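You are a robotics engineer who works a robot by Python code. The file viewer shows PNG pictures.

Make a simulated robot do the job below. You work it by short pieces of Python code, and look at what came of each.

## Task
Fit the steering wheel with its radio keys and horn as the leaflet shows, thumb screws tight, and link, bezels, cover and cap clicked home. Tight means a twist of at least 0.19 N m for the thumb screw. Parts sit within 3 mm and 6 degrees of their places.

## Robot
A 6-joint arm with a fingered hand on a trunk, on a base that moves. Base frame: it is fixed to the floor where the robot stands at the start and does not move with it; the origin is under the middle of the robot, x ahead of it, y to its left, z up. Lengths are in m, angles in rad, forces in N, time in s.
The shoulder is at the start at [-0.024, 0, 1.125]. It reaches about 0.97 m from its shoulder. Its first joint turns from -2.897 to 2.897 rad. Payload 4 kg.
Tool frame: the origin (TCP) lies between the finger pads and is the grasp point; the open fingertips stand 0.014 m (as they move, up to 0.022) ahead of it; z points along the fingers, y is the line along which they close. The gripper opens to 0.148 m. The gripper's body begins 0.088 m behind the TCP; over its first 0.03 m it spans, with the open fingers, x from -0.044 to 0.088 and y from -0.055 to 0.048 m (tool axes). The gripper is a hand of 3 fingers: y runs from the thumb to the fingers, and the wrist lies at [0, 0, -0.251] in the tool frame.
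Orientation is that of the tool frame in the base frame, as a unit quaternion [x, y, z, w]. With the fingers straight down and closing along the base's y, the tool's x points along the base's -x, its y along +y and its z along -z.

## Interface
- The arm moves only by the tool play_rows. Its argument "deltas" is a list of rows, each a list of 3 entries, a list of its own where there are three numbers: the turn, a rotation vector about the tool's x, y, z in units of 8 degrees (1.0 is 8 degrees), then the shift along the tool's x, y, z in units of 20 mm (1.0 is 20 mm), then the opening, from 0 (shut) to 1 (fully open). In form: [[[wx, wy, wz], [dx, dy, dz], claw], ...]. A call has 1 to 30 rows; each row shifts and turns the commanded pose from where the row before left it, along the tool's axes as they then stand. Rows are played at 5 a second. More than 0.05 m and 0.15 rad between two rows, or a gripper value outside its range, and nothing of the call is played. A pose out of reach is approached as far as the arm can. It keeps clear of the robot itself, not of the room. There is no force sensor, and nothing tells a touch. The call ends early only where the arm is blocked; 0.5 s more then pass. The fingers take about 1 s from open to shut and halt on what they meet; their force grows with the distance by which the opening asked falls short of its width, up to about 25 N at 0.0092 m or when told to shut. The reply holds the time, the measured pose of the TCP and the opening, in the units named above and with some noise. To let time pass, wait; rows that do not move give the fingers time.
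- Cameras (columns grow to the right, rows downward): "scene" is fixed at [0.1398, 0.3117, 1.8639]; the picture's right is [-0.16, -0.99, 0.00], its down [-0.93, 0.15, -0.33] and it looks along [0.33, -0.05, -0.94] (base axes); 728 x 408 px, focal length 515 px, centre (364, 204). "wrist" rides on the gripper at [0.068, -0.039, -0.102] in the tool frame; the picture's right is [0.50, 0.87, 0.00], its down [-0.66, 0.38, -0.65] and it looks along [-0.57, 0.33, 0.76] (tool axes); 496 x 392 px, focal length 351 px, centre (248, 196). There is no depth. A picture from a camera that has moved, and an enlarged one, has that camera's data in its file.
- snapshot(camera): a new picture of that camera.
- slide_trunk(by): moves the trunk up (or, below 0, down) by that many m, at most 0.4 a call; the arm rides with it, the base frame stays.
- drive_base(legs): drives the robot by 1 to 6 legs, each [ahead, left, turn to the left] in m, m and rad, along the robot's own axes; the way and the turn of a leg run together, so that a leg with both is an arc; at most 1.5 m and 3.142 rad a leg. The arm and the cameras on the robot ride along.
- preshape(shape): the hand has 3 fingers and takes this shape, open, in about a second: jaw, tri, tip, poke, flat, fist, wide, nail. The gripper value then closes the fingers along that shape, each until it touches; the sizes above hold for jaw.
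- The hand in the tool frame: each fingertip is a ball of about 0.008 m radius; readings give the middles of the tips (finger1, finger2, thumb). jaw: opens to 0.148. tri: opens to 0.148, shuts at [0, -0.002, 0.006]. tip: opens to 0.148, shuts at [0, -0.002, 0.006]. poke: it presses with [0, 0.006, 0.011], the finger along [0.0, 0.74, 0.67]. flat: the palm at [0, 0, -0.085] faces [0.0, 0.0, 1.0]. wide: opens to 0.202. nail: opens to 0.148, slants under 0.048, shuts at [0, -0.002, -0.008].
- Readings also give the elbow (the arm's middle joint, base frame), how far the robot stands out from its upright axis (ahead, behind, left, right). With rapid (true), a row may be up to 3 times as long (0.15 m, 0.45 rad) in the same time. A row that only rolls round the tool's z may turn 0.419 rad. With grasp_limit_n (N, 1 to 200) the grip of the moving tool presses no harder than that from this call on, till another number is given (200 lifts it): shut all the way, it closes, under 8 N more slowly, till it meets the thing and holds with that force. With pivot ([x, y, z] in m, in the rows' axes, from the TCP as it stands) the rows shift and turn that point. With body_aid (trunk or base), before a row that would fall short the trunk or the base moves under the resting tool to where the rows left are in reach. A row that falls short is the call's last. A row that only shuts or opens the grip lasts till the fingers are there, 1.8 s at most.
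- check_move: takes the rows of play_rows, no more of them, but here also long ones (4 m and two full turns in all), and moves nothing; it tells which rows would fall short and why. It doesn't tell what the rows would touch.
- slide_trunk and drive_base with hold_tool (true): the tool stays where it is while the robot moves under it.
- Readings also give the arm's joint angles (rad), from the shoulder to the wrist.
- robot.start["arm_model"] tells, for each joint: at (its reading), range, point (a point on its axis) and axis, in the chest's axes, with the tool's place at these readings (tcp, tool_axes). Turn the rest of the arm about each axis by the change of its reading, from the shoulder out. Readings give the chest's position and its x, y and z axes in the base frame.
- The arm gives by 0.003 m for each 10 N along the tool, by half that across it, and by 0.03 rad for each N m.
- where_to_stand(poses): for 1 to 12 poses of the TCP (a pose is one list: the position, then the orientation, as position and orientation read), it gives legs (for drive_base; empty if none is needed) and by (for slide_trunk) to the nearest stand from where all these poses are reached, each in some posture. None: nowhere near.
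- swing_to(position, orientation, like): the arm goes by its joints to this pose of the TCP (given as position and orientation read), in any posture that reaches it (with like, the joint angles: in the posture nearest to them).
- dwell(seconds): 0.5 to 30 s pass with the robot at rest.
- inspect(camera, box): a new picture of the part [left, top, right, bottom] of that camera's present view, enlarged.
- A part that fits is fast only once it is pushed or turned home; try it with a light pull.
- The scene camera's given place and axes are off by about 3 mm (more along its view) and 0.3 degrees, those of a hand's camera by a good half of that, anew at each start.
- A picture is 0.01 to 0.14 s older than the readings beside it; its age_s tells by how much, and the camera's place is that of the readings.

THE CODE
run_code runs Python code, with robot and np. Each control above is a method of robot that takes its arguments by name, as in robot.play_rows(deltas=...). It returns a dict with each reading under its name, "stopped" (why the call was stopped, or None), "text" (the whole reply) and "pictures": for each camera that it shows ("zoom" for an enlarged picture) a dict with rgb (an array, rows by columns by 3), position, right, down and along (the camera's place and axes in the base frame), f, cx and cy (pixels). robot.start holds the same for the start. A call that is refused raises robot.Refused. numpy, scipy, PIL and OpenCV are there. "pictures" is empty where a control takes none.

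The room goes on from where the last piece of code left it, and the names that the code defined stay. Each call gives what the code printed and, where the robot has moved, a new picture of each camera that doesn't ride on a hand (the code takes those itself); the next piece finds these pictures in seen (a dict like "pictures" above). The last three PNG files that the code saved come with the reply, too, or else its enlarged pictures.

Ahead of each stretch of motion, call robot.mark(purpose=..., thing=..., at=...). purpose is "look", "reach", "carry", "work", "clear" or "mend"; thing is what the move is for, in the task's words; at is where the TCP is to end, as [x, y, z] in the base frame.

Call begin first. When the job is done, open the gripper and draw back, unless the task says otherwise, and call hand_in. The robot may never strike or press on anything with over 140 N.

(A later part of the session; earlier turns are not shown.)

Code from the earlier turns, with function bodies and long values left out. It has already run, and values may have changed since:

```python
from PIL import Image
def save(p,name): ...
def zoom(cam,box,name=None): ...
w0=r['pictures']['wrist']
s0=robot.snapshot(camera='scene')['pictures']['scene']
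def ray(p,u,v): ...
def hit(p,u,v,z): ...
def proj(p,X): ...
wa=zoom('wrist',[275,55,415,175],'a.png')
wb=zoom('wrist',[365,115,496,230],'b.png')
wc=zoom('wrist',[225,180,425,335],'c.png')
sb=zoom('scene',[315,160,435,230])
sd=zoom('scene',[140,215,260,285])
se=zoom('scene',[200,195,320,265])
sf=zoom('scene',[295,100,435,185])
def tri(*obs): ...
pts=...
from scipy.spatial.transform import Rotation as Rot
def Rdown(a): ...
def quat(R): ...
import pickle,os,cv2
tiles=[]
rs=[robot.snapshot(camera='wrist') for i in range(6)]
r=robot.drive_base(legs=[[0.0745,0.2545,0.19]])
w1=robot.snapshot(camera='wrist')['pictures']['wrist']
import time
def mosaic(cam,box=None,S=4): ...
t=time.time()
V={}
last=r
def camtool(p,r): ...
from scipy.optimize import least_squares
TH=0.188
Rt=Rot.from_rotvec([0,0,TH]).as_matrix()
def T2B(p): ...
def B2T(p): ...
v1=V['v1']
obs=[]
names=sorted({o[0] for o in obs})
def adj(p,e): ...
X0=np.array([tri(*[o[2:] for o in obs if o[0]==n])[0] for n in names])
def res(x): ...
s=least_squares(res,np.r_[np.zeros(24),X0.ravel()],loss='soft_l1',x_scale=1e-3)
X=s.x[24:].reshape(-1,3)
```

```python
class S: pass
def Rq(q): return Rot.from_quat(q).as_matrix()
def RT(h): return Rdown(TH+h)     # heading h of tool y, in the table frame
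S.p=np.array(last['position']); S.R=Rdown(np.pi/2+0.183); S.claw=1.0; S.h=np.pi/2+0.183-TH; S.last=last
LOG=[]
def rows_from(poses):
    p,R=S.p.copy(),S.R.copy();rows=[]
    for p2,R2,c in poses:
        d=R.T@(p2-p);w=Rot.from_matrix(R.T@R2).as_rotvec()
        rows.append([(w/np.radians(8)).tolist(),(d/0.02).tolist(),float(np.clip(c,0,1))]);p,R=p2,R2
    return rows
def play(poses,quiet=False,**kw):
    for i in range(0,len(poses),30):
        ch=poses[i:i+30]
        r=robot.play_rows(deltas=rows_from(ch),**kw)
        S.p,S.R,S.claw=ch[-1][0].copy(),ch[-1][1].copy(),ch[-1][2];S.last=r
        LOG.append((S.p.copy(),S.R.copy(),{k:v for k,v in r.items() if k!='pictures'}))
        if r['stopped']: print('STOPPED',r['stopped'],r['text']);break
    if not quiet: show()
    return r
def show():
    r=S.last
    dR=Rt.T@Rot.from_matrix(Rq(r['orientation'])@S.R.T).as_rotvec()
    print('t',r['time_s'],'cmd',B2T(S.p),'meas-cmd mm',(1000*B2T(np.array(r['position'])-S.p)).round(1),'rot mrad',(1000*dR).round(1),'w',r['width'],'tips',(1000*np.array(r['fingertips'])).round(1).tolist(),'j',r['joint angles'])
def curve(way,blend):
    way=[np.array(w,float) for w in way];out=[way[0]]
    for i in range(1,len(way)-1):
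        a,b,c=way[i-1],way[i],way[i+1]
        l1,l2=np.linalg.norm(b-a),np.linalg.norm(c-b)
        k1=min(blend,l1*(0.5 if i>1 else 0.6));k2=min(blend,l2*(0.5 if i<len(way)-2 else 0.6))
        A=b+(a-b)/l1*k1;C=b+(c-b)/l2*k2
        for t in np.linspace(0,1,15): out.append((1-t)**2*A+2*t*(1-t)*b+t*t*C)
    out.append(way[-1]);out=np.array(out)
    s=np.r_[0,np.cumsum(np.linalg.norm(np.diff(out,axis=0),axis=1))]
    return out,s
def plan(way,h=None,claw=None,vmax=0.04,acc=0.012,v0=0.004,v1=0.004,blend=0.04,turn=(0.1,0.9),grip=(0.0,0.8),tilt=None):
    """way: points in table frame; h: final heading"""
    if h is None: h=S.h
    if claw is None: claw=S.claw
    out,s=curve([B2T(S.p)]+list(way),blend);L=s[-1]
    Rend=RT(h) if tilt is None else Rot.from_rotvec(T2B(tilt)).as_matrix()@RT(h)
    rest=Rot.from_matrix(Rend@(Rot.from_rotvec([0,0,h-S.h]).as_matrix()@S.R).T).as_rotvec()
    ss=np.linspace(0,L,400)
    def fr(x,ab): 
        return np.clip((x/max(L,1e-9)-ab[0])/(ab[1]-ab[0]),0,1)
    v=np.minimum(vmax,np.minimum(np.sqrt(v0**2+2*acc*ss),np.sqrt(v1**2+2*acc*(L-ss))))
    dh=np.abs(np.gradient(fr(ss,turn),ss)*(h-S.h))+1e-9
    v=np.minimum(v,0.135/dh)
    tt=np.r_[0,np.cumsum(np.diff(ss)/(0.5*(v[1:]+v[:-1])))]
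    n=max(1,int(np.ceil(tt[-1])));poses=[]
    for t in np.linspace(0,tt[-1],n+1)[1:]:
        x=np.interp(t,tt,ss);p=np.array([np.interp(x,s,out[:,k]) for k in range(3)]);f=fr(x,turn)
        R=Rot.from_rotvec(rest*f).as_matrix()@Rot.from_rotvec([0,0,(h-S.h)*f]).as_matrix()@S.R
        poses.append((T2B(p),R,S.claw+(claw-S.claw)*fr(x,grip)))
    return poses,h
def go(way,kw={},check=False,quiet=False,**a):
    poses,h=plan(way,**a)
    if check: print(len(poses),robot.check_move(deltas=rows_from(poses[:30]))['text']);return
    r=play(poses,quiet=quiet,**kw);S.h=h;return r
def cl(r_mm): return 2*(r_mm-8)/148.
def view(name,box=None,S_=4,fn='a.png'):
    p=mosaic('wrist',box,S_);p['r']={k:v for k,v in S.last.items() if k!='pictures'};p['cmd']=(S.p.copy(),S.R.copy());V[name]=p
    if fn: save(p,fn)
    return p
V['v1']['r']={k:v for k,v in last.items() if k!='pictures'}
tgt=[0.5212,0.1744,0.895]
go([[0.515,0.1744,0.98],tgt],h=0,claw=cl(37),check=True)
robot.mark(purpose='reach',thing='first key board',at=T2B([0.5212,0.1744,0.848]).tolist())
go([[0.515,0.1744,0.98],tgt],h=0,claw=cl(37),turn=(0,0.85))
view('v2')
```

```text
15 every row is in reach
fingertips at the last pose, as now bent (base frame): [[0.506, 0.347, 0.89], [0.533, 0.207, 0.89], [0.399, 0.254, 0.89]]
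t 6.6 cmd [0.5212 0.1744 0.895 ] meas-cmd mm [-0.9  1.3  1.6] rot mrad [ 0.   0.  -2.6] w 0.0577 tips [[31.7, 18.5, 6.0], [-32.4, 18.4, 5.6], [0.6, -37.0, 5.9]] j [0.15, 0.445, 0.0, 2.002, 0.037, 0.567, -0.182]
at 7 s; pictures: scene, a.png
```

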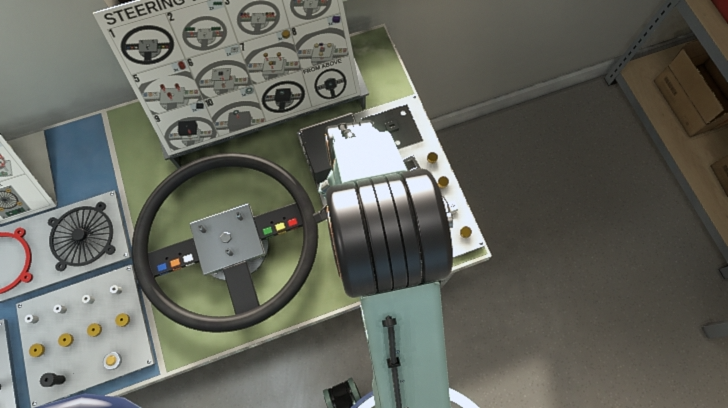

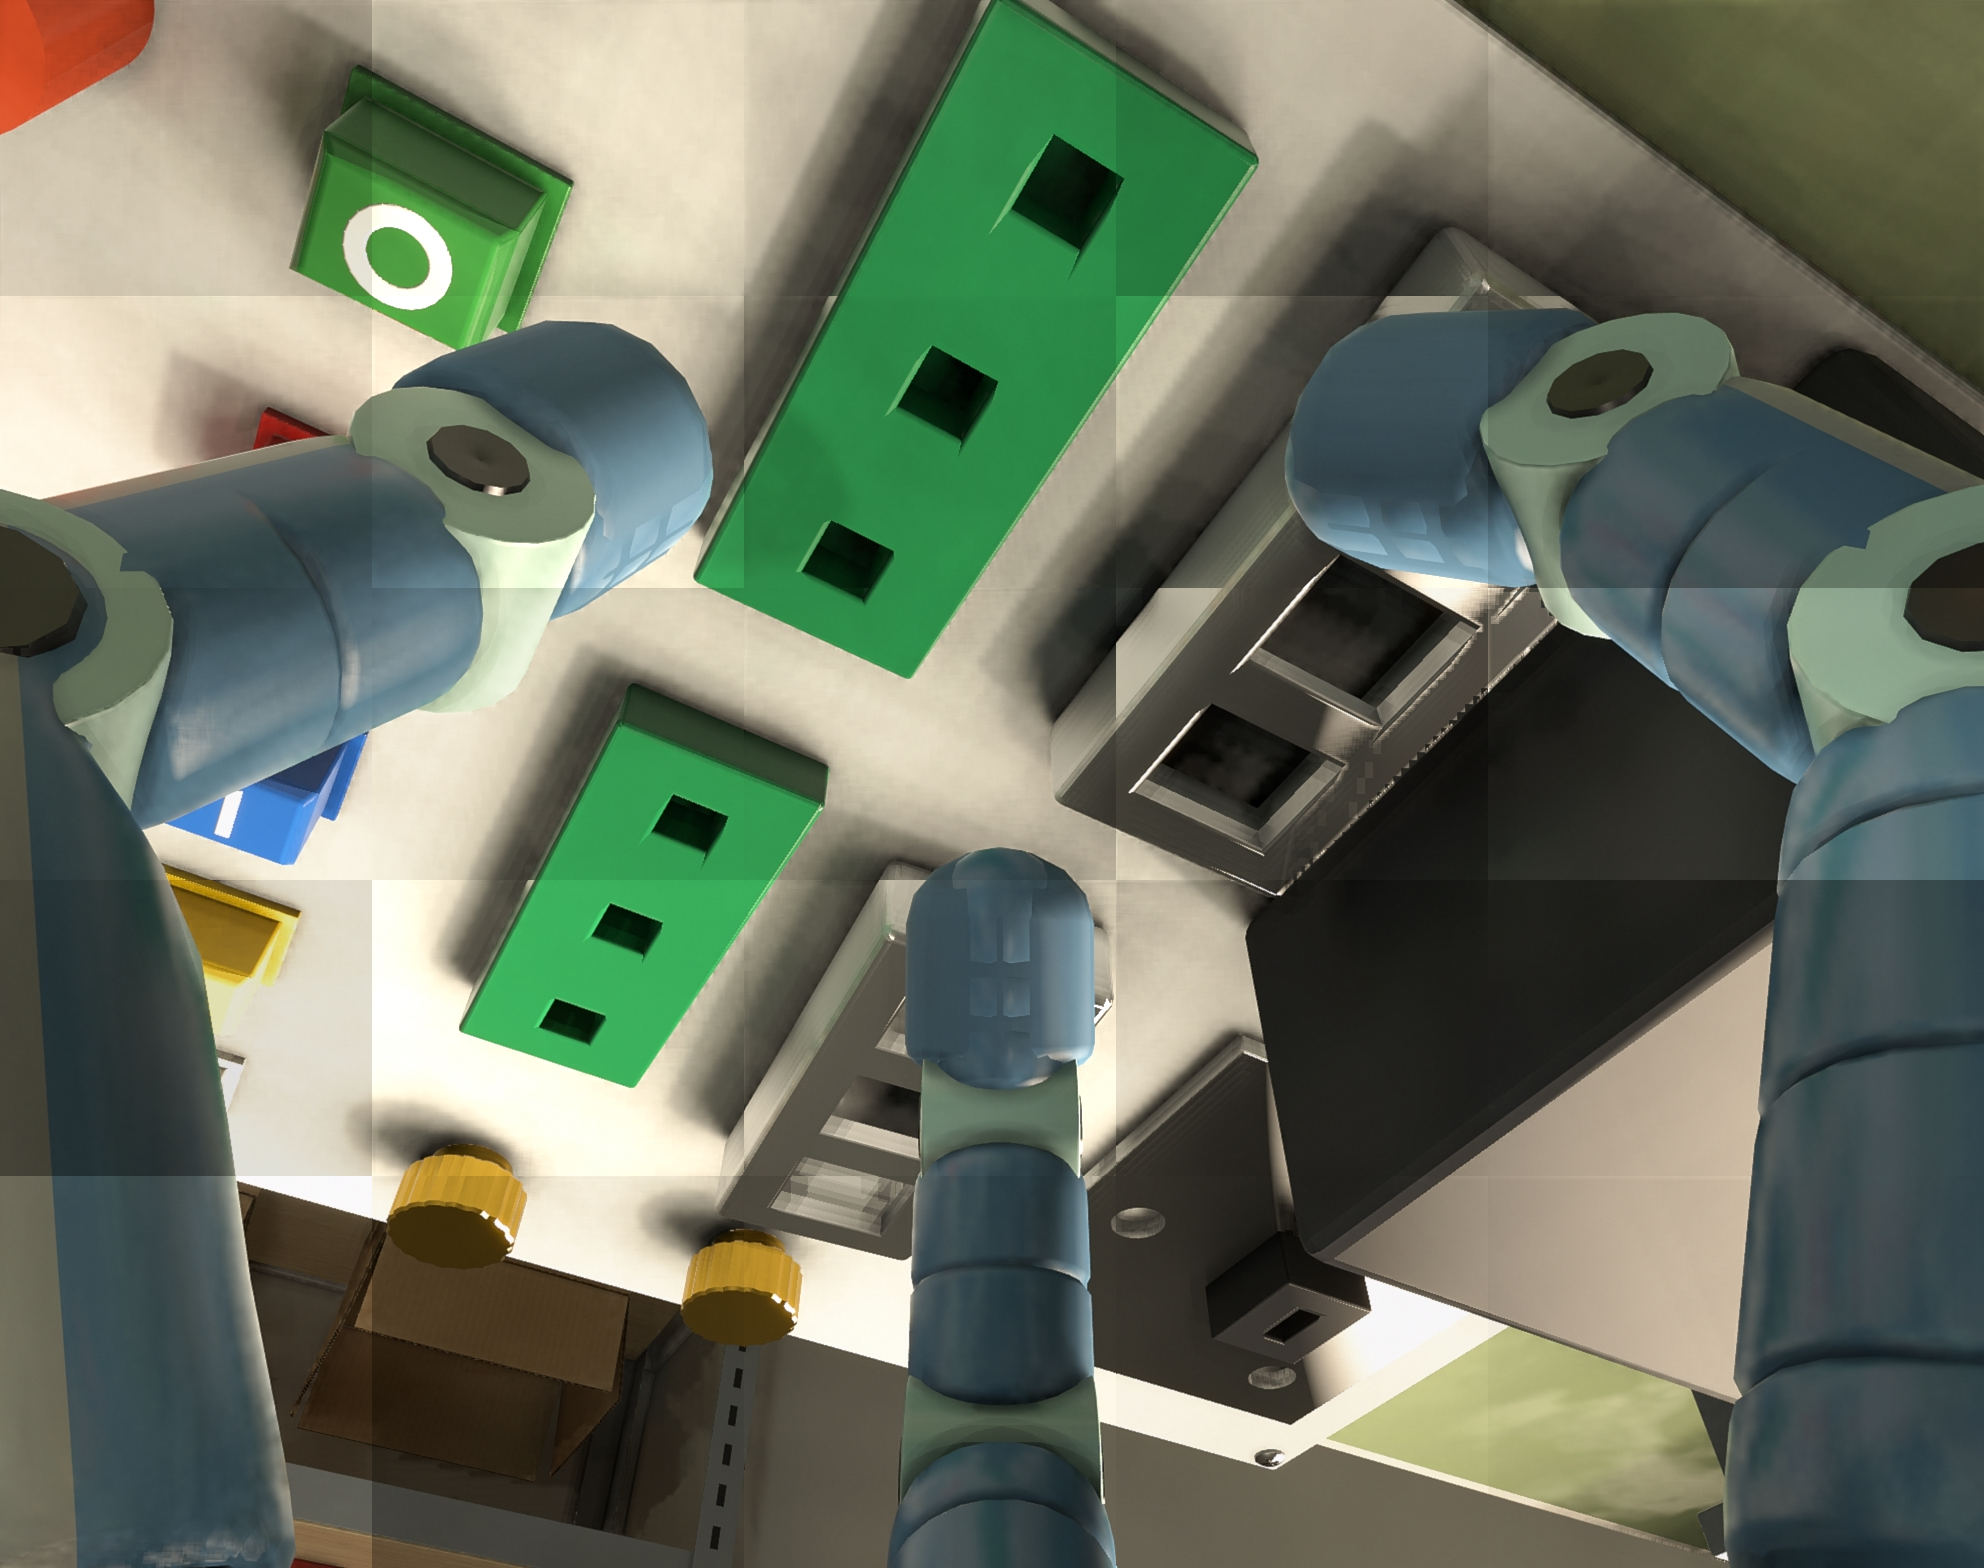

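```python
MP=np.array([0.068,-0.068*np.tan(np.pi/6),-0.102])
al=np.array([-0.5659,0.3267,0.757]);al/=np.linalg.norm(al);rg=np.array([0.5,np.sqrt(3)/2,0]);MR=np.column_stack([rg,np.cross(al,rg),al])
v2=V['v2']; print(camtool(v2,v2['r']))
tc=dict(v2);tc.update(position=MP,right=MR[:,0],down=MR[:,1],along=MR[:,2])
def planehit(p,u,v,n,d):
    o,dd=ray(p,u,v);n=np.array(n,float);return o+dd*(d-n@o)/(n@dd)
for nm,(u,v) in dict(dip=(478,460),pip=(5,590)).items():
    print(nm,[1000*planehit(tc,u,v,[1,0,0],x) for x in (0.008,0.010)])
for tip in S.last['fingertips']: print(proj(tc,tip), 0.008*tc['f']/np.linalg.norm(np.array(tip)-MP))
for k,u,v in [('green',398,257),('boardL_h3',1067,193),('boardL_h2',947,393),('boardL_h1',847,562),('boardR_h3',690,824),('boardR_h2',627,929),('boardR_h1',573,1021),('platehole_n',1138,1222),('platehole_r',1272,1377),('socket',1291,1325),('thumb3',741,1315),('blue',231,812)][:-1]:
    obs.append((k,'v2',v2,u,v))
for k,a,b in [('bL_FL',(1256,160),(937,420)),('bL_FR',(909,678),(664,278)),('bL_NR',(695,577),(713,167))]:
    obs.append((k,'v2',v2)+a);obs.append((k,'v1',v1)+b)
obs.append(('bL_FL','s',sb,141,301));obs.append(('bL_FR','s',sb,344,232));obs.append(('bL_NR','s',sb,373,308))
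obs=[o for o in obs if o[0]!='hubNR']
names=sorted({o[0] for o in obs})
X0=np.array([tri(*[o[2:] for o in obs if o[0]==n])[0] for n in names])
def res(x):
    es,ew,e0,e1,e2=x[:30].reshape(5,6);X=x[30:].reshape(-1,3);out=[]
    for n,vw,p,u,v in obs:
        e={'s':es,'v0':ew+e0,'v1':ew+e1,'v2':ew+e2}[vw]
        out+=list((proj(adj(p,e),X[names.index(n)])-[u,v])/(2.0 if vw=='v2' else 1))
    out+=list(es/[.003,.003,.006,.005,.005,.005])+list(ew/[.0017,.0017,.003,.003,.003,.003])
    for e in (e0,e1,e2): out+=list(e/([.0007]*3+[.0015]*3))
    return np.array(out)
s=least_squares(res,np.r_[np.zeros(30),X0.ravel()],loss='soft_l1',x_scale=1e-3)
E0=s.x[:30].reshape(5,6);print(E0); print(np.sqrt(np.mean(s.fun**2)))
X=s.x[30:].reshape(-1,3)
for n,x in zip(names,X): print(n,B2T(x))
print([(o[0],o[1],s.fun[2*i:2*i+2].round(1)) for i,o in enumerate(obs) if np.abs(s.fun[2*i:2*i+2]).max()>1.5])
```

```text
(array([ 0.0673, -0.0373, -0.1021]), array([[ 0.5004, -0.6552, -0.5659],
       [ 0.8658,  0.3801,  0.3256],
       [ 0.0018, -0.6529,  0.7575]]))
dip [array([  8.    , -47.0945, -10.8569]), array([ 10.    , -46.8333, -13.895 ])]
pip [array([  8.    , -63.5621, -40.5251]), array([ 10.    , -62.752 , -42.5743])]
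[1360.9897  495.5964] 87.85243204633464
[989.6326 938.7844] 71.00143844290115
[622.6449 487.7093] 88.19797370229676
[[-0.      0.0007  0.0002 -0.0049  0.0038  0.0008]
 [-0.0004  0.0013  0.0038 -0.0012 -0.0015  0.001 ]
 [-0.0001  0.0003  0.0003 -0.0012 -0.0022  0.001 ]
 [ 0.0002  0.0001 -0.0007  0.0003 -0.0004  0.001 ]
 [-0.0001 -0.0003  0.0004  0.0004  0.0029 -0.0041]]
0.45438755761829447
bL_FL [0.5308 0.2134 0.8437]
bL_FR [0.5306 0.1363 0.8435]
bL_NR [0.4998 0.1368 0.8437]
bezR_mid [0.5726 0.0568 0.8469]
blue [0.4573 0.072  0.8489]
boardL_h1 [0.5156 0.1485 0.8437]
boardL_h2 [0.5156 0.1747 0.8437]
boardL_h3 [0.5158 0.2006 0.8431]
boardR_h1 [0.5155 0.0443 0.8434]
boardR_h2 [0.5154 0.0703 0.8435]
boardR_h3 [0.5155 0.0967 0.8439]
cap [0.3969 0.0328 0.8421]
covercornerNL [0.6096 0.2316 0.8919]
covercornerNR [0.6081 0.1127 0.8944]
coverhole [0.659  0.1714 0.8959]
green [0.4576 0.1618 0.8498]
hL1 [0.5441 0.5332 0.8754]
hL2 [0.5443 0.5593 0.8751]
hR1 [0.5443 0.3191 0.8744]
hR2 [0.5442 0.345  0.8745]
hex [0.5442 0.4391 0.8817]
hubFR [0.5988 0.3779 0.8746]
hubNL [0.4895 0.5006 0.8738]
link [0.3982 0.0786 0.8415]
mgrn [0.5302 0.3582 0.8749]
morg [0.5302 0.5462 0.8753]
mred [0.53   0.3058 0.875 ]
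mwht [0.5303 0.5204 0.8753]
myel [0.5301 0.3321 0.875 ]
orange [0.4575 0.2068 0.8498]
platehole_l [0.7014 0.0719 0.8388]
platehole_n [0.6378 0.0341 0.8377]
platehole_r [ 0.7014 -0.0046  0.8379]
red [0.4572 0.1168 0.8497]
socket [0.675  0.0336 0.8498]
sp1 [0.3979 0.1177 0.8548]
sp2 [0.416  0.165  0.8545]
studL [0.5737 0.4771 0.9009]
studN [0.51   0.439  0.9008]
studR [0.5742 0.4011 0.9004]
thumb1 [ 0.3972 -0.0212  0.8476]
thumb3 [ 0.5755 -0.0215  0.8488]
trayscrew [ 0.3659 -0.0443  0.8332]
white [ 0.457  -0.0185  0.8499]
yellow [0.4571 0.0265 0.8499]
[('bL_FR', 's', array([-1.7, -0.4])), ('bL_NR', 's', array([-1.7,  0.2]))]
at 7 s; pictures: none, as the robot has not moved
```

```python
src=r'''
from scipy.ndimage import map_coordinates,gaussian_filter1d
def rect(cx,cy,w,h,z,n=8,trim=0.15,sides='NFLR'):
    t=np.linspace(-0.5+trim,0.5-trim,n);P=[];N=[];o=np.ones(n)
    for s in sides:
        if s=='N': P.append(np.c_[(cx-w/2)*o,cy+h*t,z*o]);N.append(np.c_[-o,0*o,0*o])
        if s=='F': P.append(np.c_[(cx+w/2)*o,cy+h*t,z*o]);N.append(np.c_[o,0*o,0*o])
        if s=='L': P.append(np.c_[cx+w*t,(cy+h/2)*o,z*o]);N.append(np.c_[0*o,o,0*o])
        if s=='R': P.append(np.c_[cx+w*t,(cy-h/2)*o,z*o]);N.append(np.c_[0*o,-o,0*o])
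    return np.vstack(P),np.vstack(N)
def circ(cx,cy,r,z,n=24,a0=0,a1=2*np.pi):
    a=np.linspace(a0,a1,n,endpoint=False)+0.5*(a1-a0)/n
    N=np.c_[np.cos(a),np.sin(a),0*a];return np.array([cx,cy,z])+r*N,N
def cat(*L): return np.vstack([l[0] for l in L]),np.vstack([l[1] for l in L])
def RV(w): return Rot.from_rotvec(w).as_matrix()
def Rz(a): return np.array([[np.cos(a),-np.sin(a),0],[np.sin(a),np.cos(a),0],[0,0,1]])
def pose6(x): return np.array(x[:3]),RV([x[3],x[4],0])@Rz(x[5])     # table frame, mm
RD0=Rdown(0.)
def tool6(x):
    p,R=pose6(x);return p,R@RD0
def to6(p,R,h0=0):
    M=R@RD0.T;h=np.arctan2(M[1,0]-M[0,1],M[0,0]+M[1,1]);h=h0+(h-h0+np.pi)%(2*np.pi)-np.pi
    w=Rot.from_matrix(M@Rz(-h)).as_rotvec();return np.r_[p,w[0],w[1],h]
def camof(x,mount):
    p,R=tool6(x);return p+R@(1000*MP+MR@mount[:3]),R@MR@RV(mount[3:6])
def pj(pic,cam,P):
    d=(P-cam[0])@cam[1];return np.c_[pic['cx']+pic['f']*d[:,0]/d[:,2],pic['cy']+pic['f']*d[:,1]/d[:,2]]
def unp(pic,cam,u,v,z):
    d=cam[1]@np.array([(u-pic['cx'])/pic['f'],(v-pic['cy'])/pic['f'],1]);return cam[0]+d*(z-cam[0][2])/d[2]
def readings(pic):
    r=pic['r'];h0=to6(np.zeros(3),Rt.T@pic['cmd'][1])[5] if 'cmd' in pic else 0
    a=to6(1000*B2T(r['position']),Rt.T@Rq(r['orientation']),h0)
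    U,_,Vt=np.linalg.svd(np.column_stack([pic['right'],pic['down'],pic['along']]));R=U@Vt@MR.T
    b=to6(1000*B2T(pic['position']-R@MP),Rt.T@R,a[5]);return a,b
def fmask(pic):
    if 'fm' not in pic:
        im=cv2.resize(pic['rgb'],None,fx=.25,fy=.25,interpolation=cv2.INTER_AREA);h=cv2.cvtColor(im,cv2.COLOR_RGB2HSV).astype(int)
        m=((h[...,0]>88)&(h[...,0]<112)&(h[...,1]>40)&(h[...,1]<150)&(h[...,2]>35)).astype(np.uint8)
        m=cv2.morphologyEx(m,cv2.MORPH_OPEN,np.ones((5,5),np.uint8));m=cv2.morphologyEx(m,cv2.MORPH_CLOSE,np.ones((11,11),np.uint8))
        pic['fm']=cv2.dilate(m,np.ones((7,7),np.uint8))
    return pic['fm']
def measure(pic,cam,P,N,W,thr=4.,test=None,mask=True):
    if 'fl' not in pic: pic['fl']=cv2.GaussianBlur(pic['rgb'],(0,0),0.9)
    im=pic['fl'];q=pj(pic,cam,P);Tn=np.cross([0,0,1.],N)
    Tn[np.linalg.norm(Tn,axis=1)<0.5]=[0,0,1]
    t=pj(pic,cam,P+0.1*Tn)-q;t/=np.linalg.norm(t,axis=1)[:,None];n=np.c_[t[:,1],-t[:,0]]
    n*=np.sign(((pj(pic,cam,P+0.1*N)-q)*n).sum(1))[:,None]
    W=int(np.ceil(W));s=np.arange(-W-6,W+6.1,0.5);prof=0
    for k in (-2,0,2):
        g=(q[:,None]+s[None,:,None]*n[:,None]+k*t[:,None]-0.5).astype(np.float32)
        prof=prof+cv2.remap(im,g[...,0],g[...,1],cv2.INTER_LINEAR,borderMode=cv2.BORDER_REPLICATE).astype(float)/3
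    G=np.linalg.norm(gaussian_filter1d(prof,1.5,axis=1,order=1),axis=2)*2
    sc=G*np.exp(-0.5*(s/(1.0*W))**2);sc[:,:12]=0;sc[:,-12:]=0
    if test is not None:
        sc=sc*test(np.roll(prof,8,axis=1),np.roll(prof,-8,axis=1))
    i=sc.argmax(1).clip(1,len(s)-2);j=np.arange(len(q));a,b,c=G[j,i-1],G[j,i],G[j,i+1]
    off=s[i]+0.5*np.clip(0.5*(a-c)/(a-2*b+c-1e-9),-1,1);m=q+off[:,None]*n;H,Wd=im.shape[:2]
    ok=(sc[j,i]>0)&(b>thr)&(b>=a)&(b>=c)&(m[:,0]>8)&(m[:,0]<Wd-8)&(m[:,1]>8)&(m[:,1]<H-8)&(((P-cam[0])@cam[1])[:,2]>20)
    if mask:
        fm=fmask(pic);ok&=fm[np.clip(m[:,1]/4,0,fm.shape[0]-1).astype(int),np.clip(m[:,0]/4,0,fm.shape[1]-1).astype(int)]==0
    return m,n,ok
def world(par,f):
    P,N=f['fn'](par);p,R=pose6(par[f['obj']]);return P@R.T+p,N@R.T
def camv(par,v):
    if v[0]=='s':
        pic=V[v];Rc=np.column_stack([pic['right'],pic['down'],pic['along']]);U,_,Vt=np.linalg.svd(Rc);Rc=Rt.T@U@Vt
        return 1000*B2T(pic['position'])+Rc@par['scene'][:3],Rc@RV(par['scene'][3:])
    return camof(par[v],par['mount'])
def fit(par,free,items,prior=None,Ws=(14,7,4),clicks=(),verbose=True):
    """free: name -> index list or None; items: (view, feature); clicks: (view,obj,xyz,u,v)"""
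    idx=[(k,i) for k,ii in free.items() for i in (range(len(par[k])) if ii is None else ii)]
    def put(x):
        for (k,i),val in zip(idx,x): par[k][i]=val
    x=np.array([par[k][i] for k,i in idx],float)
    xs=np.array([0.005 if (len(par[k])==6 and i>2) else 1. for k,i in idx])
    for W in Ws:
        M=[]
        if W>0:
          for v,f in items:
            P,N=world(par,f);m,n,ok=measure(V[v],camv(par,v),P,N,W*f.get('W',1),f.get('thr',4),f.get('test'),f.get('mask',True));M.append((v,f,m,n,ok))
        def edges():
            cams={v:camv(par,v) for v in {i[0] for i in items}}
            return [((pj(V[v],cams[v],world(par,f)[0][ok])-m[ok])*n[ok]).sum(1) for v,f,m,n,ok in M]
        c=max(1.0,W/4)
        def rs(x):
            put(x);out=[np.sign(e)*c*np.sqrt(np.log1p((e/c)**2))*f.get('w',1)/2.5 for e,(v,f,*_) in zip(edges(),M)]
            for v,obj,xyz,u,vv in clicks:
                p,R=pose6(par[obj]);out.append((pj(V[v],camv(par,v),(R@np.array(xyz,float)+p)[None])[0]-[u,vv])/(3. if W==0 else 6.))
            if prior: out.append(np.concatenate([np.ravel(a) for a in prior(par)]))
            return np.concatenate(out)
        s=least_squares(rs,x,x_scale=xs,diff_step=None,max_nfev=25);x=s.x;put(x)
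    E=edges()
    for v in {i[0] for i in items}: V[v]['M']=[(f,m,ok,e) for (vv,f,m,n,ok),e in zip(M,E) if vv==v]
    if verbose: print('; '.join('%s/%s %d/%d %.1f'%(v,f['name'],(np.abs(e)<2).sum(),len(ok),np.median(np.abs(e))) for (v,f,m,n,ok),e in zip(M,E) if ok.sum()))
    try: sd=np.sqrt(np.diag(np.linalg.inv(s.jac.T@s.jac)))
    except Exception: sd=x*np.nan
    out={}
    for (k,i),e in zip(idx,sd): out.setdefault(k,[]).append(round(float(e),4))
    return out
def overlay(v,feats=(),box=None,fn='a.png',scale=0.5,dots=True):
    pic=V[v];im=pic['rgb'].copy()
    if box is None: box=[0,0,im.shape[1],im.shape[0]]
    im=cv2.resize(im[box[1]:box[3],box[0]:box[2]],None,fx=scale,fy=scale,interpolation=cv2.INTER_AREA if scale<1 else cv2.INTER_CUBIC)
    def dot(q,c,r=1): 
        if np.all(np.abs(q)<1e4): cv2.circle(im,tuple(int(round(((q[k]-box[k])*scale-0.5)*4)) for k in (0,1)),int(r*4),c,-1,cv2.LINE_AA,2)
    if dots:
      for f,m,ok,e in pic.get('M',[]):
        for q,ee in zip(m[ok],e): dot(q,(0,255,255) if abs(ee)<2 else (255,0,0),1.2)
    for f in feats:
        for q in pj(pic,camv(par,v),world(par,f)[0]): dot(q,(255,0,255),1.)
    Image.fromarray(im).save(fn)
def F(name,obj,fn,**k): return dict(name=name,obj=obj,fn=fn,**k)
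def isgreen(a): return (a[...,1]>1.25*a[...,0])&(a[...,1]>1.15*a[...,2])
def lum(a): return a.mean(-1)
darker_in=lambda i,o: lum(i)<0.85*lum(o)
brighter_in=lambda i,o: i.max(-1)>1.2*o.max(-1)
def board_feats(obj):
    return [F('bholes',obj,lambda p:cat(*[rect(0,y,p['bd'][2],p['bd'][2],0,6) for y in(-26,0,26)]),test=lambda i,o:isgreen(o)&(lum(i)<0.8*lum(o))),
            F('bout',obj,lambda p:cat(rect(0,0,p['bd'][0],p['bd'][1],0,24,0.05,'NF'),rect(0,0,p['bd'][0],p['bd'][1],0,10,0.1,'LR')),test=lambda i,o:isgreen(i),w=0.5)]
def wheel_feats(side=(1,-1)):
    L=[]
    for s in side:
        L+=[F('marks%d'%s,'wheel',lambda p,s=s:cat(*[rect(p['wd'][0],s*y,p['wd'][1],p['wd'][2],p['wd'][4],6) for y in(81,107,133)]),test=brighter_in),
            F('holes%d'%s,'wheel',lambda p,s=s:cat(*[circ(0,s*y,p['wd'][3],0,16) for y in(94,120)]),test=darker_in,thr=2)]
    return L
'''
open('/workdir/lib1.py','w').write(src);exec(src)
# start-pose and scene pictures as views
def compose(pics,base,box,Sx):
    x0,y0,x1,y1=box;out=np.zeros((int((y1-y0)*Sx),int((x1-x0)*Sx),3),np.uint8);f=base['f']*Sx;cx=(base['cx']-x0)*Sx;cy=(base['cy']-y0)*Sx
    for p in pics:
        k=f/p['f'];M=np.array([[k,0,cx-k*p['cx']+0.5*k-0.5],[0,k,cy-k*p['cy']+0.5*k-0.5]])
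        w=cv2.warpAffine(np.asarray(p['rgb']).astype(np.uint8),M,out.shape[1::-1],flags=cv2.INTER_LINEAR,borderMode=cv2.BORDER_REPLICATE)
        m=cv2.warpAffine(np.full(p['rgb'].shape[:2],255,np.uint8),M,out.shape[1::-1],flags=cv2.INTER_NEAREST)>0;out[m]=w[m]
    d={k:np.array(base[k],float) for k in('position','right','down','along')};d.update(rgb=out,f=f,cx=cx,cy=cy);return d
V['s0']=compose([t[1] for t in tiles],s0,[120,90,510,340],6);V['s0']['fm']=np.zeros((400,600),np.uint8)
V['v0']=compose([w0,wc,wa,wb],w0,[0,0,496,392],4);V['v0']['r']={k:v for k,v in robot.start.items() if k!='pictures'}
par=dict(mount=E0[1]*[1e3,1e3,1e3,1,1,1],scene=E0[0]*[1e3,1e3,1e3,1,1,1],wheel=np.array([544.2,439.1,875,0,0,0.]),bL=np.array([515.6,174.6,843.5,0,0,0.]),bR=np.array([515.5,70.4,843.5,0,0,0.]),
 bd=np.array([31.,77.,8.]),wd=np.array([-14,12,16,3.2,0.1]))
for v,e in zip(('v0','v1','v2'),E0[2:]):
    q=adj(V[v],e);R=np.column_stack([q['right'],q['down'],q['along']])@MR.T;par[v]=to6(1000*B2T(q['position']-R@MP),Rt.T@R);print(v,par[v],*readings(V[v]),sep='\n  ')
def pri(views):
    def f(p):
        out=[p['mount']/[1.7,1.7,3,.003,.003,.003],p['scene']/[3,3,6,.005,.005,.005]]
        for v in views:
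            if 'rd' not in V[v]: V[v]['rd']=readings(V[v])
            a,b=V[v]['rd'];out+=[(p[v]-a)/[.7,.7,.7,.002,.002,.002],(p[v]-b)/[.7,.7,.7,.002,.002,.002]]
        return out
    return f
items=[(v,f) for v in('s0','v0','v1','v2') for f in board_feats('bL')+board_feats('bR')]+[(v,f) for v in('s0','v1') for f in wheel_feats()]
sd=fit(par,dict(mount=None,scene=None,v0=None,v1=None,v2=None,wheel=[0,1,2,5],bL=[0,1,2,5],bR=[0,1,2,5],bd=None,wd=[0,1,2,3]),items,pri(['v0','v1','v2']))
for k in par: print(k,par[k],sd[k])
overlay('v2');overlay('v1',fn='b.png')
```

```text
v0
  [ 322.6367 -125.4227 1089.8394   -0.0009   -0.0016    1.381 ]
  [ 323.0299 -124.4656 1090.8       0.002    -0.0004    1.3828]
  [ 321.9737 -125.237  1089.7986   -0.0004   -0.0001    1.3831]
v1
  [ 438.7416  179.1883 1090.1761    0.0004   -0.0018    1.5652]
  [ 438.088   179.0791 1089.5       0.        0.        1.565 ]
  [ 439.1527  179.2508 1089.5582    0.0002   -0.0022    1.5662]
v2
  [522.2382 175.074  896.1522  -0.0002   0.0025   0.0028]
  [520.2965 175.6545 896.6      0.       0.      -0.0026]
  [522.0642 174.9773 896.6423  -0.0003   0.0019  -0.0021]
s0/bholes 70/72 0.1; s0/bout 56/68 1.0; s0/bholes 68/72 0.2; s0/bout 63/68 0.7; v0/bholes 63/72 0.3; v0/bout 51/68 0.9; v0/bholes 69/72 0.2; v0/bout 43/68 0.9; v1/bholes 66/72 0.3; v1/bout 54/68 0.7; v1/bholes 49/72 0.3; v1/bout 43/68 1.2; v2/bholes 51/72 0.3; v2/bout 36/68 0.4; v2/bholes 59/72 0.4; v2/bout 35/68 1.3; s0/marks1 70/72 0.1; s0/holes1 31/32 0.1; s0/marks-1 71/72 0.1; s0/holes-1 32/32 0.1; v1/marks1 57/72 0.1; v1/holes1 25/32 0.2; v1/marks-1 72/72 0.1; v1/holes-1 30/32 0.1
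mount [ 0.2844  1.7581  3.6321 -0.0005 -0.0028  0.0006] [0.7515, 1.3635, 1.6611, 0.002, 0.0017, 0.0019]
scene [ 1.1639  1.2894  1.6797 -0.0048  0.0025  0.001 ] [2.2852, 2.5475, 2.145, 0.0025, 0.0021, 0.0021]
wheel [543.3601 438.993  875.2659   0.       0.      -0.0015] [0.917, 0.6041, 2.2297, 0.0022]
bL [514.9893 175.0624 844.5917   0.       0.      -0.0036] [0.5925, 0.5794, 2.1513, 0.0034]
bR [514.5512  71.2034 844.8913   0.       0.      -0.0022] [0.5733, 0.574, 2.1644, 0.0039]
bd [30.5971 77.5709  8.5917] [0.1914, 0.3629, 0.0623]
wd [-13.6875  11.6367  16.1595   3.1238   0.1   ] [0.1419, 0.147, 0.1495, 0.084]
v0 [ 322.71   -124.979  1090.1543    0.0002   -0.0004    1.3818] [0.4593, 0.4478, 0.4576, 0.0012, 0.0013, 0.0012]
v1 [ 438.468   179.3789 1089.8099    0.0003   -0.0009    1.5649] [0.4563, 0.4495, 0.4171, 0.0012, 0.0013, 0.0012]
v2 [521.1631 175.2494 896.508   -0.0001   0.001   -0.001 ] [0.4853, 0.4876, 0.4078, 0.0013, 0.0014, 0.0012]
at 7 s; pictures: a.png, b.png
```

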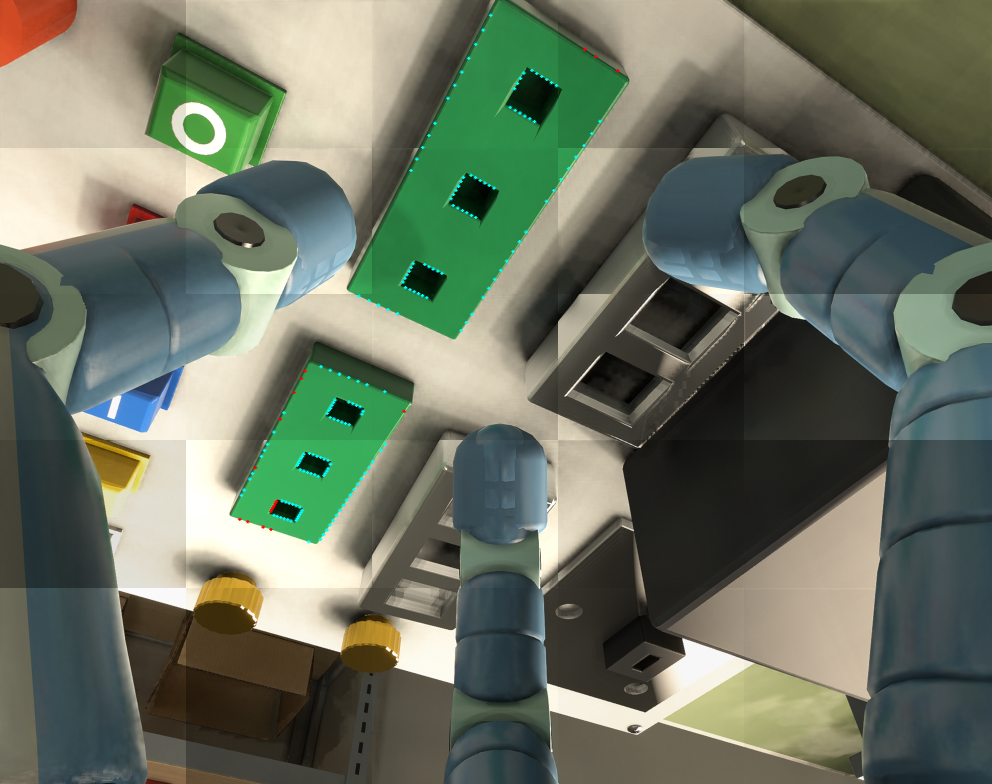

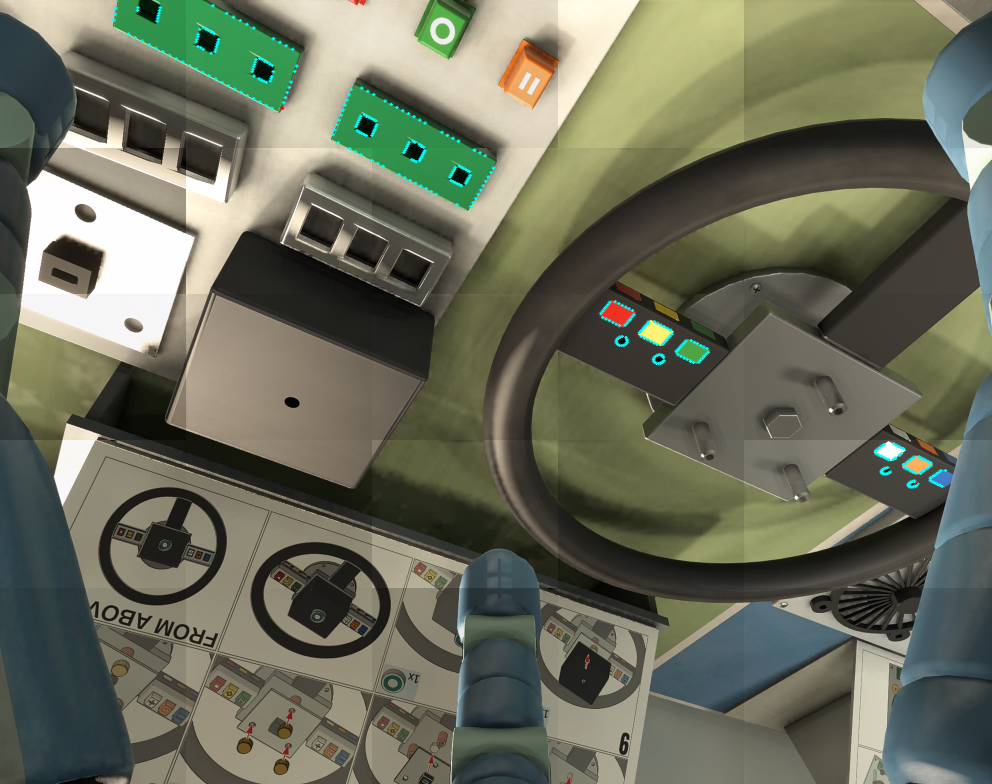

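```python
def pri(views):
    def f(p):
        out=[p['mount']/[1.7,1.7,3,.003,.003,.003],p['scene']/[3,3,6,.005,.005,.005],[((MR@p['mount'][:3])[2]-1.3)/0.4]]
        for v in views:
            if 'rd' not in V[v]: V[v]['rd']=readings(V[v])
            a,b=V[v]['rd'];out+=[(p[v]-a)/[.7,.7,.7,.002,.002,.002],(p[v]-b)/[.7,.7,.7,.002,.002,.002]]
        return out
    return f
sd=fit(par,dict(mount=None,scene=None,v0=None,v1=None,v2=None,wheel=[0,1,2,5],bL=[0,1,2,5],bR=[0,1,2,5],bd=None,wd=[0,1,2,3]),items,pri(['v0','v1','v2']),Ws=(4,),verbose=False)
for k in par: print(k,par[k])
def onplane(v,u,vv,axis,val):
    pic=V[v];c=camv(par,v);d=c[1]@np.array([(u-pic['cx'])/pic['f'],(vv-pic['cy'])/pic['f'],1]);return c[0]+d*(val-c[0][axis])/d[axis]
def triv(*o):
    A=np.zeros((3,3));b=np.zeros(3);R=[]
    for v,u,vv in o:
        pic=V[v];c=camv(par,v);d=c[1]@np.array([(u-pic['cx'])/pic['f'],(vv-pic['cy'])/pic['f'],1]);d/=np.linalg.norm(d);M=np.eye(3)-np.outer(d,d);A+=M;b+=M@c[0];R.append((c[0],M))
    X=np.linalg.solve(A,b);return X.round(1),[round(float(np.linalg.norm(M@(X-o))),2) for o,M in R]
print('board end bottom',onplane('v2',730,724,1,par['bR'][1]+39), onplane('v2',722,764,1,par['bR'][1]+39))
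overlay('v2',box=[560,640,900,900],scale=2.5,dots=False)
overlay('v2',box=[250,40,620,380],scale=2.2,dots=False,fn='b.png')
```

```text
mount [ 0.2893  1.9585  3.4225 -0.0004 -0.0028  0.0006]
scene [ 1.1499  1.3083  1.3974 -0.0046  0.0025  0.0009]
wheel [543.3417 439.0038 875.4904   0.       0.      -0.0014]
bL [514.9892 175.0575 844.8661   0.       0.      -0.0032]
bR [514.5555  71.1799 845.1283   0.       0.      -0.0026]
bd [30.5343 77.4741  8.5836]
wd [-13.6863  11.6372  16.1609   3.1237   0.1   ]
v0 [ 322.7127 -124.9798 1090.1515    0.0002   -0.0004    1.3818]
v1 [ 438.4671  179.3848 1089.8159    0.0003   -0.0009    1.5649]
v2 [521.1623 175.2435 896.5033  -0.0001   0.001   -0.001 ]
board end bottom [513.945  110.1799 836.0031] [514.1227 110.1799 845.0166]
at 7 s; pictures: a.png, b.png
```

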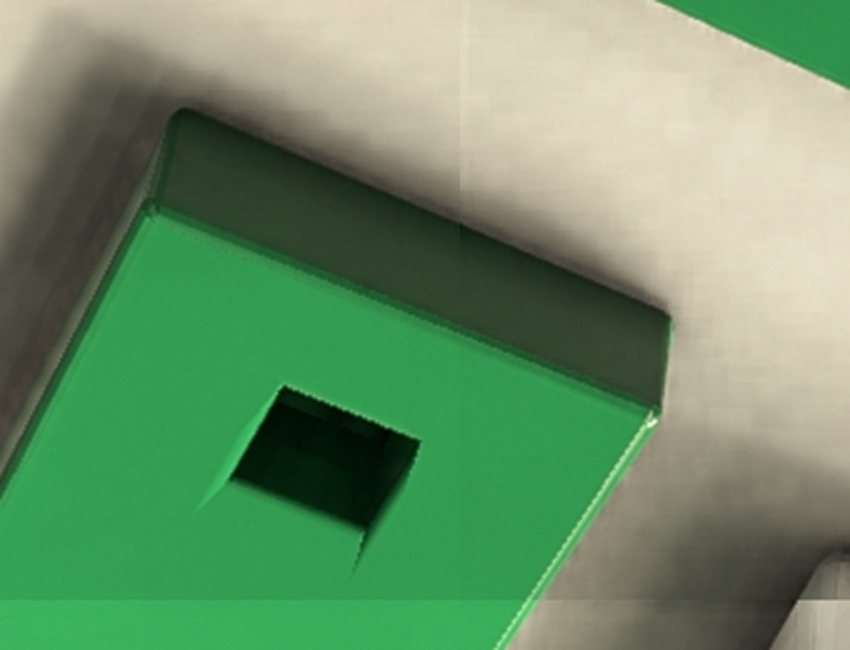

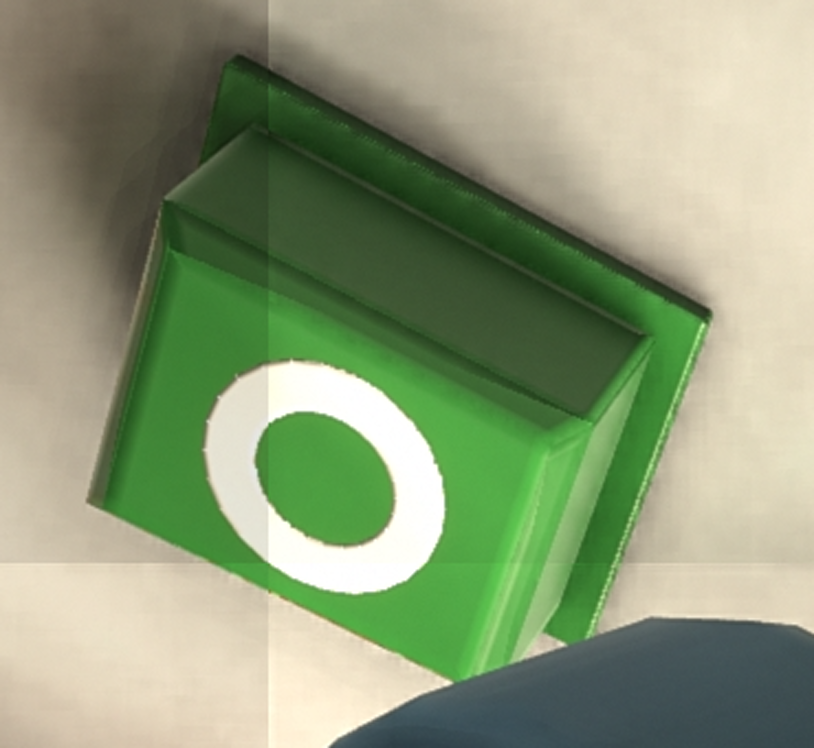

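```python
def cmd6(): return to6(1000*B2T(S.p),Rt.T@S.R,S.h)
S.off=par['v2']-cmd6(); print(S.off)
def goA(way,**a):
    return go([(np.array(w,float)-S.off[:3])/1000 for w in way],**a)
def B(p): return (T2B(p)/1000).round(4).tolist()
def hold(claw,n=1,**kw):
    return play([(S.p.copy(),S.R.copy(),claw)]*n,**kw)
def locate(name,feats,free={},box=None,extra=None,Ws=(24,12,6,3),new=True,upd=True):
    if new:
        view(name,box,fn=None);V[name]['c6']=cmd6()
    par[name]=V[name]['c6']+S.off
    V[name]['rd']=readings(V[name]);a,b=V[name]['rd'];e=par[name].copy()
    def pr(p): return [(p[name]-a)/[3,3,3,.003,.003,.003],(p[name]-b)/[3,3,3,.003,.003,.003]]+(extra(p) if extra else [])
    fr={name:None};fr.update(free)
    sd=fit(par,fr,[(name,f) for f in feats],pr,Ws=Ws)
    o=par[name]-V[name]['c6'];k=np.array([1,1,1,1e3,1e3,1e3])
    print(name,'tcp',(par[name]*k).round(2),'sd',(np.array(sd[name])*k).round(2),'\n  off',(o*k).round(2),'readings-vision',(((a+b)/2-par[name])*k).round(1))
    for n in free: print(' ',n,(par[n]*(k if len(par[n])==6 else 1)).round(2),'sd',sd[n])
    if upd: S.off=o
    return sd
goA([[522.8,175.06,849.2]],vmax=0.02,v1=0.002)
locate('v3',board_feats('bL')+board_feats('bR'))
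overlay('v3')
```

```text
[-0.0377  0.8435  1.5033 -0.0001  0.001  -0.001 ]
t 7.6 cmd [0.5228 0.1742 0.8477] meas-cmd mm [-1.3  0.2  1.8] rot mrad [ 0.   0.  -2.6] w 0.0581 tips [[31.7, 18.5, 6.0], [-32.4, 18.4, 5.6], [0.6, -37.0, 5.9]] j [0.148, 0.55, 0.0, 1.998, 0.042, 0.464, -0.187]
v3/bholes 41/72 0.6; v3/bout 34/68 1.2; v3/bholes 51/72 0.1; v3/bout 24/68 1.0
v3 tcp [521.62 174.5  851.58   0.47  -0.12  -5.34] sd [0.09 0.12 0.24 1.5  2.1  1.  ] 
  off [-1.22  0.28  3.88  0.47 -0.12 -5.34] readings-vision [ 0.7 -0.3 -2.9 -0.7  0.   3.6]
at 8 s; pictures: scene, a.png
```

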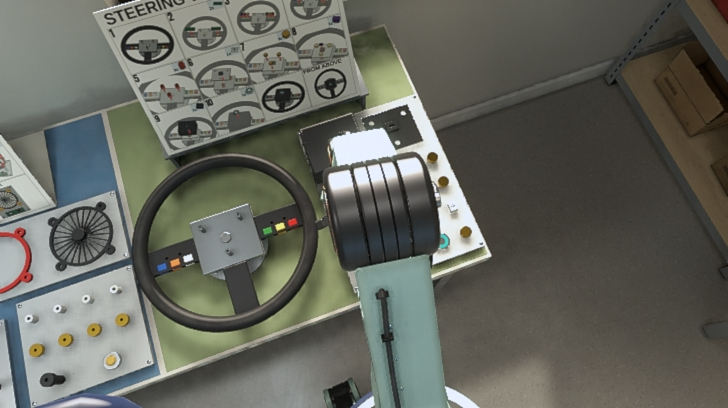

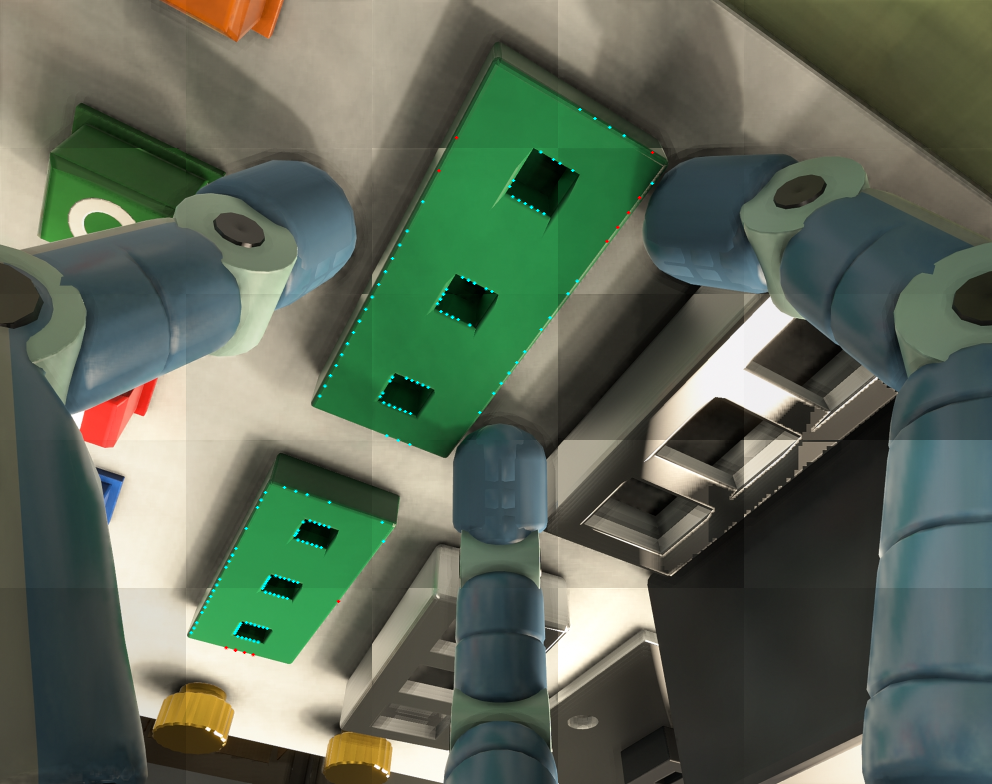

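```python
print(robot.snapshot(camera='wrist')['pictures']['wrist']['age_s'])
S.last=robot.dwell(seconds=0.5);show()
print(robot.snapshot(camera='wrist')['pictures']['wrist']['age_s'])
S.off=par['v2']*0+[0,0.8,1.5,0,0,0]
locate('v3b',board_feats('bL')+board_feats('bR'))
print(V['v3']['rd'],V['v3b']['rd'])
overlay('v3b',box=[600,60,1400,940],scale=1)
```

```text
0.129
t 8.1 cmd [0.5228 0.1742 0.8477] meas-cmd mm [-1.5  0.3  1.8] rot mrad [-1.3  1.5 -1. ] w 0.0582 tips [[31.7, 18.5, 6.0], [-32.0, 20.1, 6.2], [0.6, -37.0, 5.9]] j [0.148, 0.55, 0.0, 2.0, 0.04, 0.461, -0.185]
0.105
v3b/bholes 46/72 0.5; v3b/bout 33/68 1.3; v3b/bholes 47/72 0.2; v3b/bout 23/68 0.8
v3b tcp [521.55 174.62 849.61  -0.55  -0.1   -4.79] sd [0.08 0.12 0.23 1.5  2.1  1.  ] 
  off [-1.29  0.4   1.91 -0.55 -0.1  -4.79] readings-vision [ 0.5 -0.3 -1.  -0.9  0.1  4.2]
(array([521.5832, 174.3918, 849.5   ,   0.    ,   0.    ,  -0.0026]), array([523.1018, 174.0572, 847.9356,  -0.0004,  -0.0002,  -0.0009])) (array([521.3071, 174.5461, 849.5   ,  -0.0013,   0.0015,  -0.001 ]), array([522.8136, 174.1441, 847.7768,  -0.0017,  -0.0016,  -0.0002]))
at 8 s; pictures: scene, a.png
```

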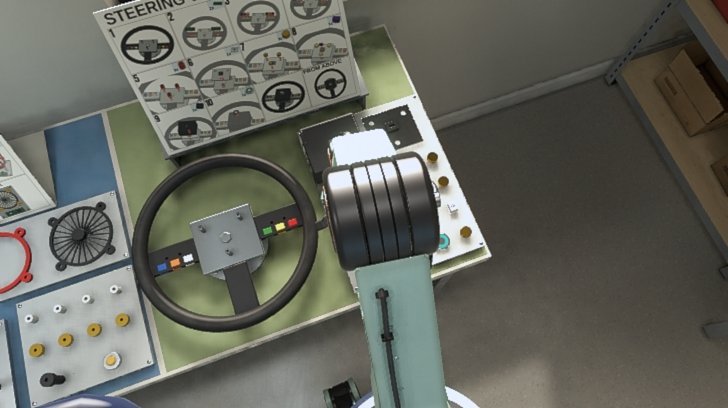

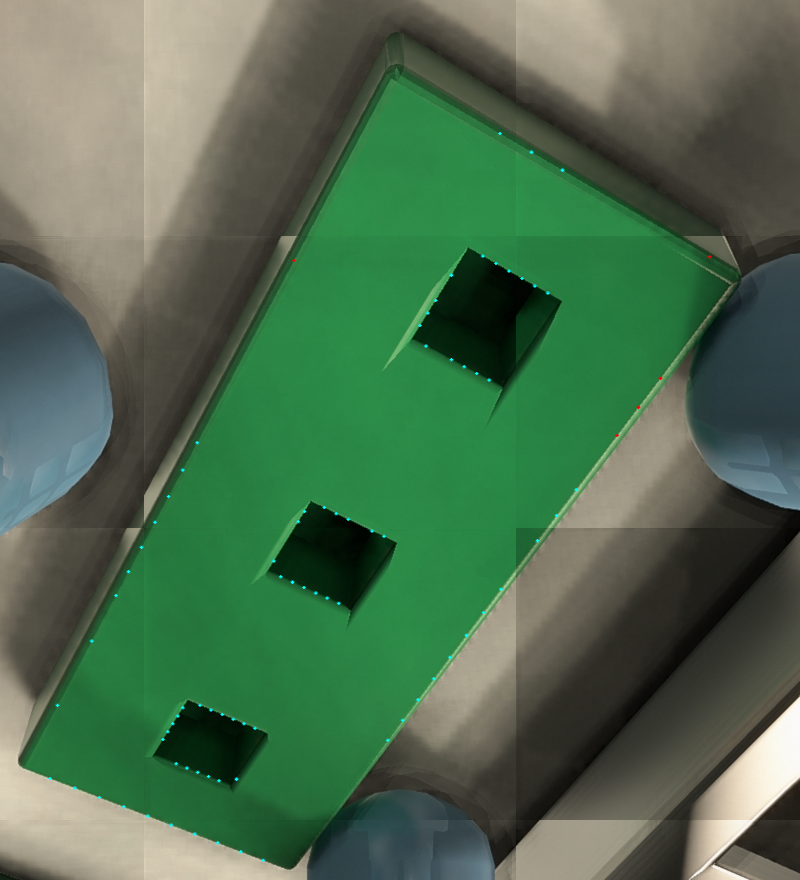

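```python
def go(way,kw={},check=False,quiet=False,settle=0,**a):
    poses,h=plan(way,**a)
    if check: print(len(poses),robot.check_move(deltas=rows_from(poses[:30]))['text']);return
    poses+= [poses[-1]]*settle
    r=play(poses,quiet=quiet,**kw);S.h=h;return r
def act(): return cmd6()+S.off
def grip(force,d=(0,0,0),n=2):
    p=S.p+T2B(d)/1000
    ps=[(p,S.R.copy(),S.claw)] if np.any(d) else []
    return play(ps+[(p,S.R.copy(),0.)]*n,grasp_limit_n=force)
grip(10,d=(1.0,0.3,-0.6))
par['held']=par['bL'].copy()
locate('v4',board_feats('bR')+board_feats('held'),free=dict(held=None))
overlay('v4')
```

```text
t 9.5 cmd [0.5238 0.1745 0.8471] meas-cmd mm [-2.2  0.2  1.2] rot mrad [-1.3  1.5 -1. ] w 0.0435 tips [[25.0, 14.7, 5.2], [-22.3, 14.1, 4.8], [-0.5, -30.2, 5.1]] j [0.147, 0.553, 0.0, 1.995, 0.038, 0.464, -0.182]
v4/bholes 48/72 0.2; v4/bout 23/68 0.9; v4/bholes 43/72 0.3; v4/bout 31/68 0.5
v4 tcp [522.67 174.93 849.15  -1.83   1.87  -1.33] sd [0.26 0.77 0.61 1.9  2.1  1.9 ] 
  off [-1.17  0.41  2.05 -1.83  1.87 -1.33] readings-vision [-1.  -0.5 -0.5  0.4 -0.1  0.4]
  held [514.61 175.67 845.88  15.82 -26.84 -28.47] sd [0.305, 0.8357, 0.8577, 0.0104, 0.0243, 0.0037]
at 9 s; pictures: scene, a.png
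```

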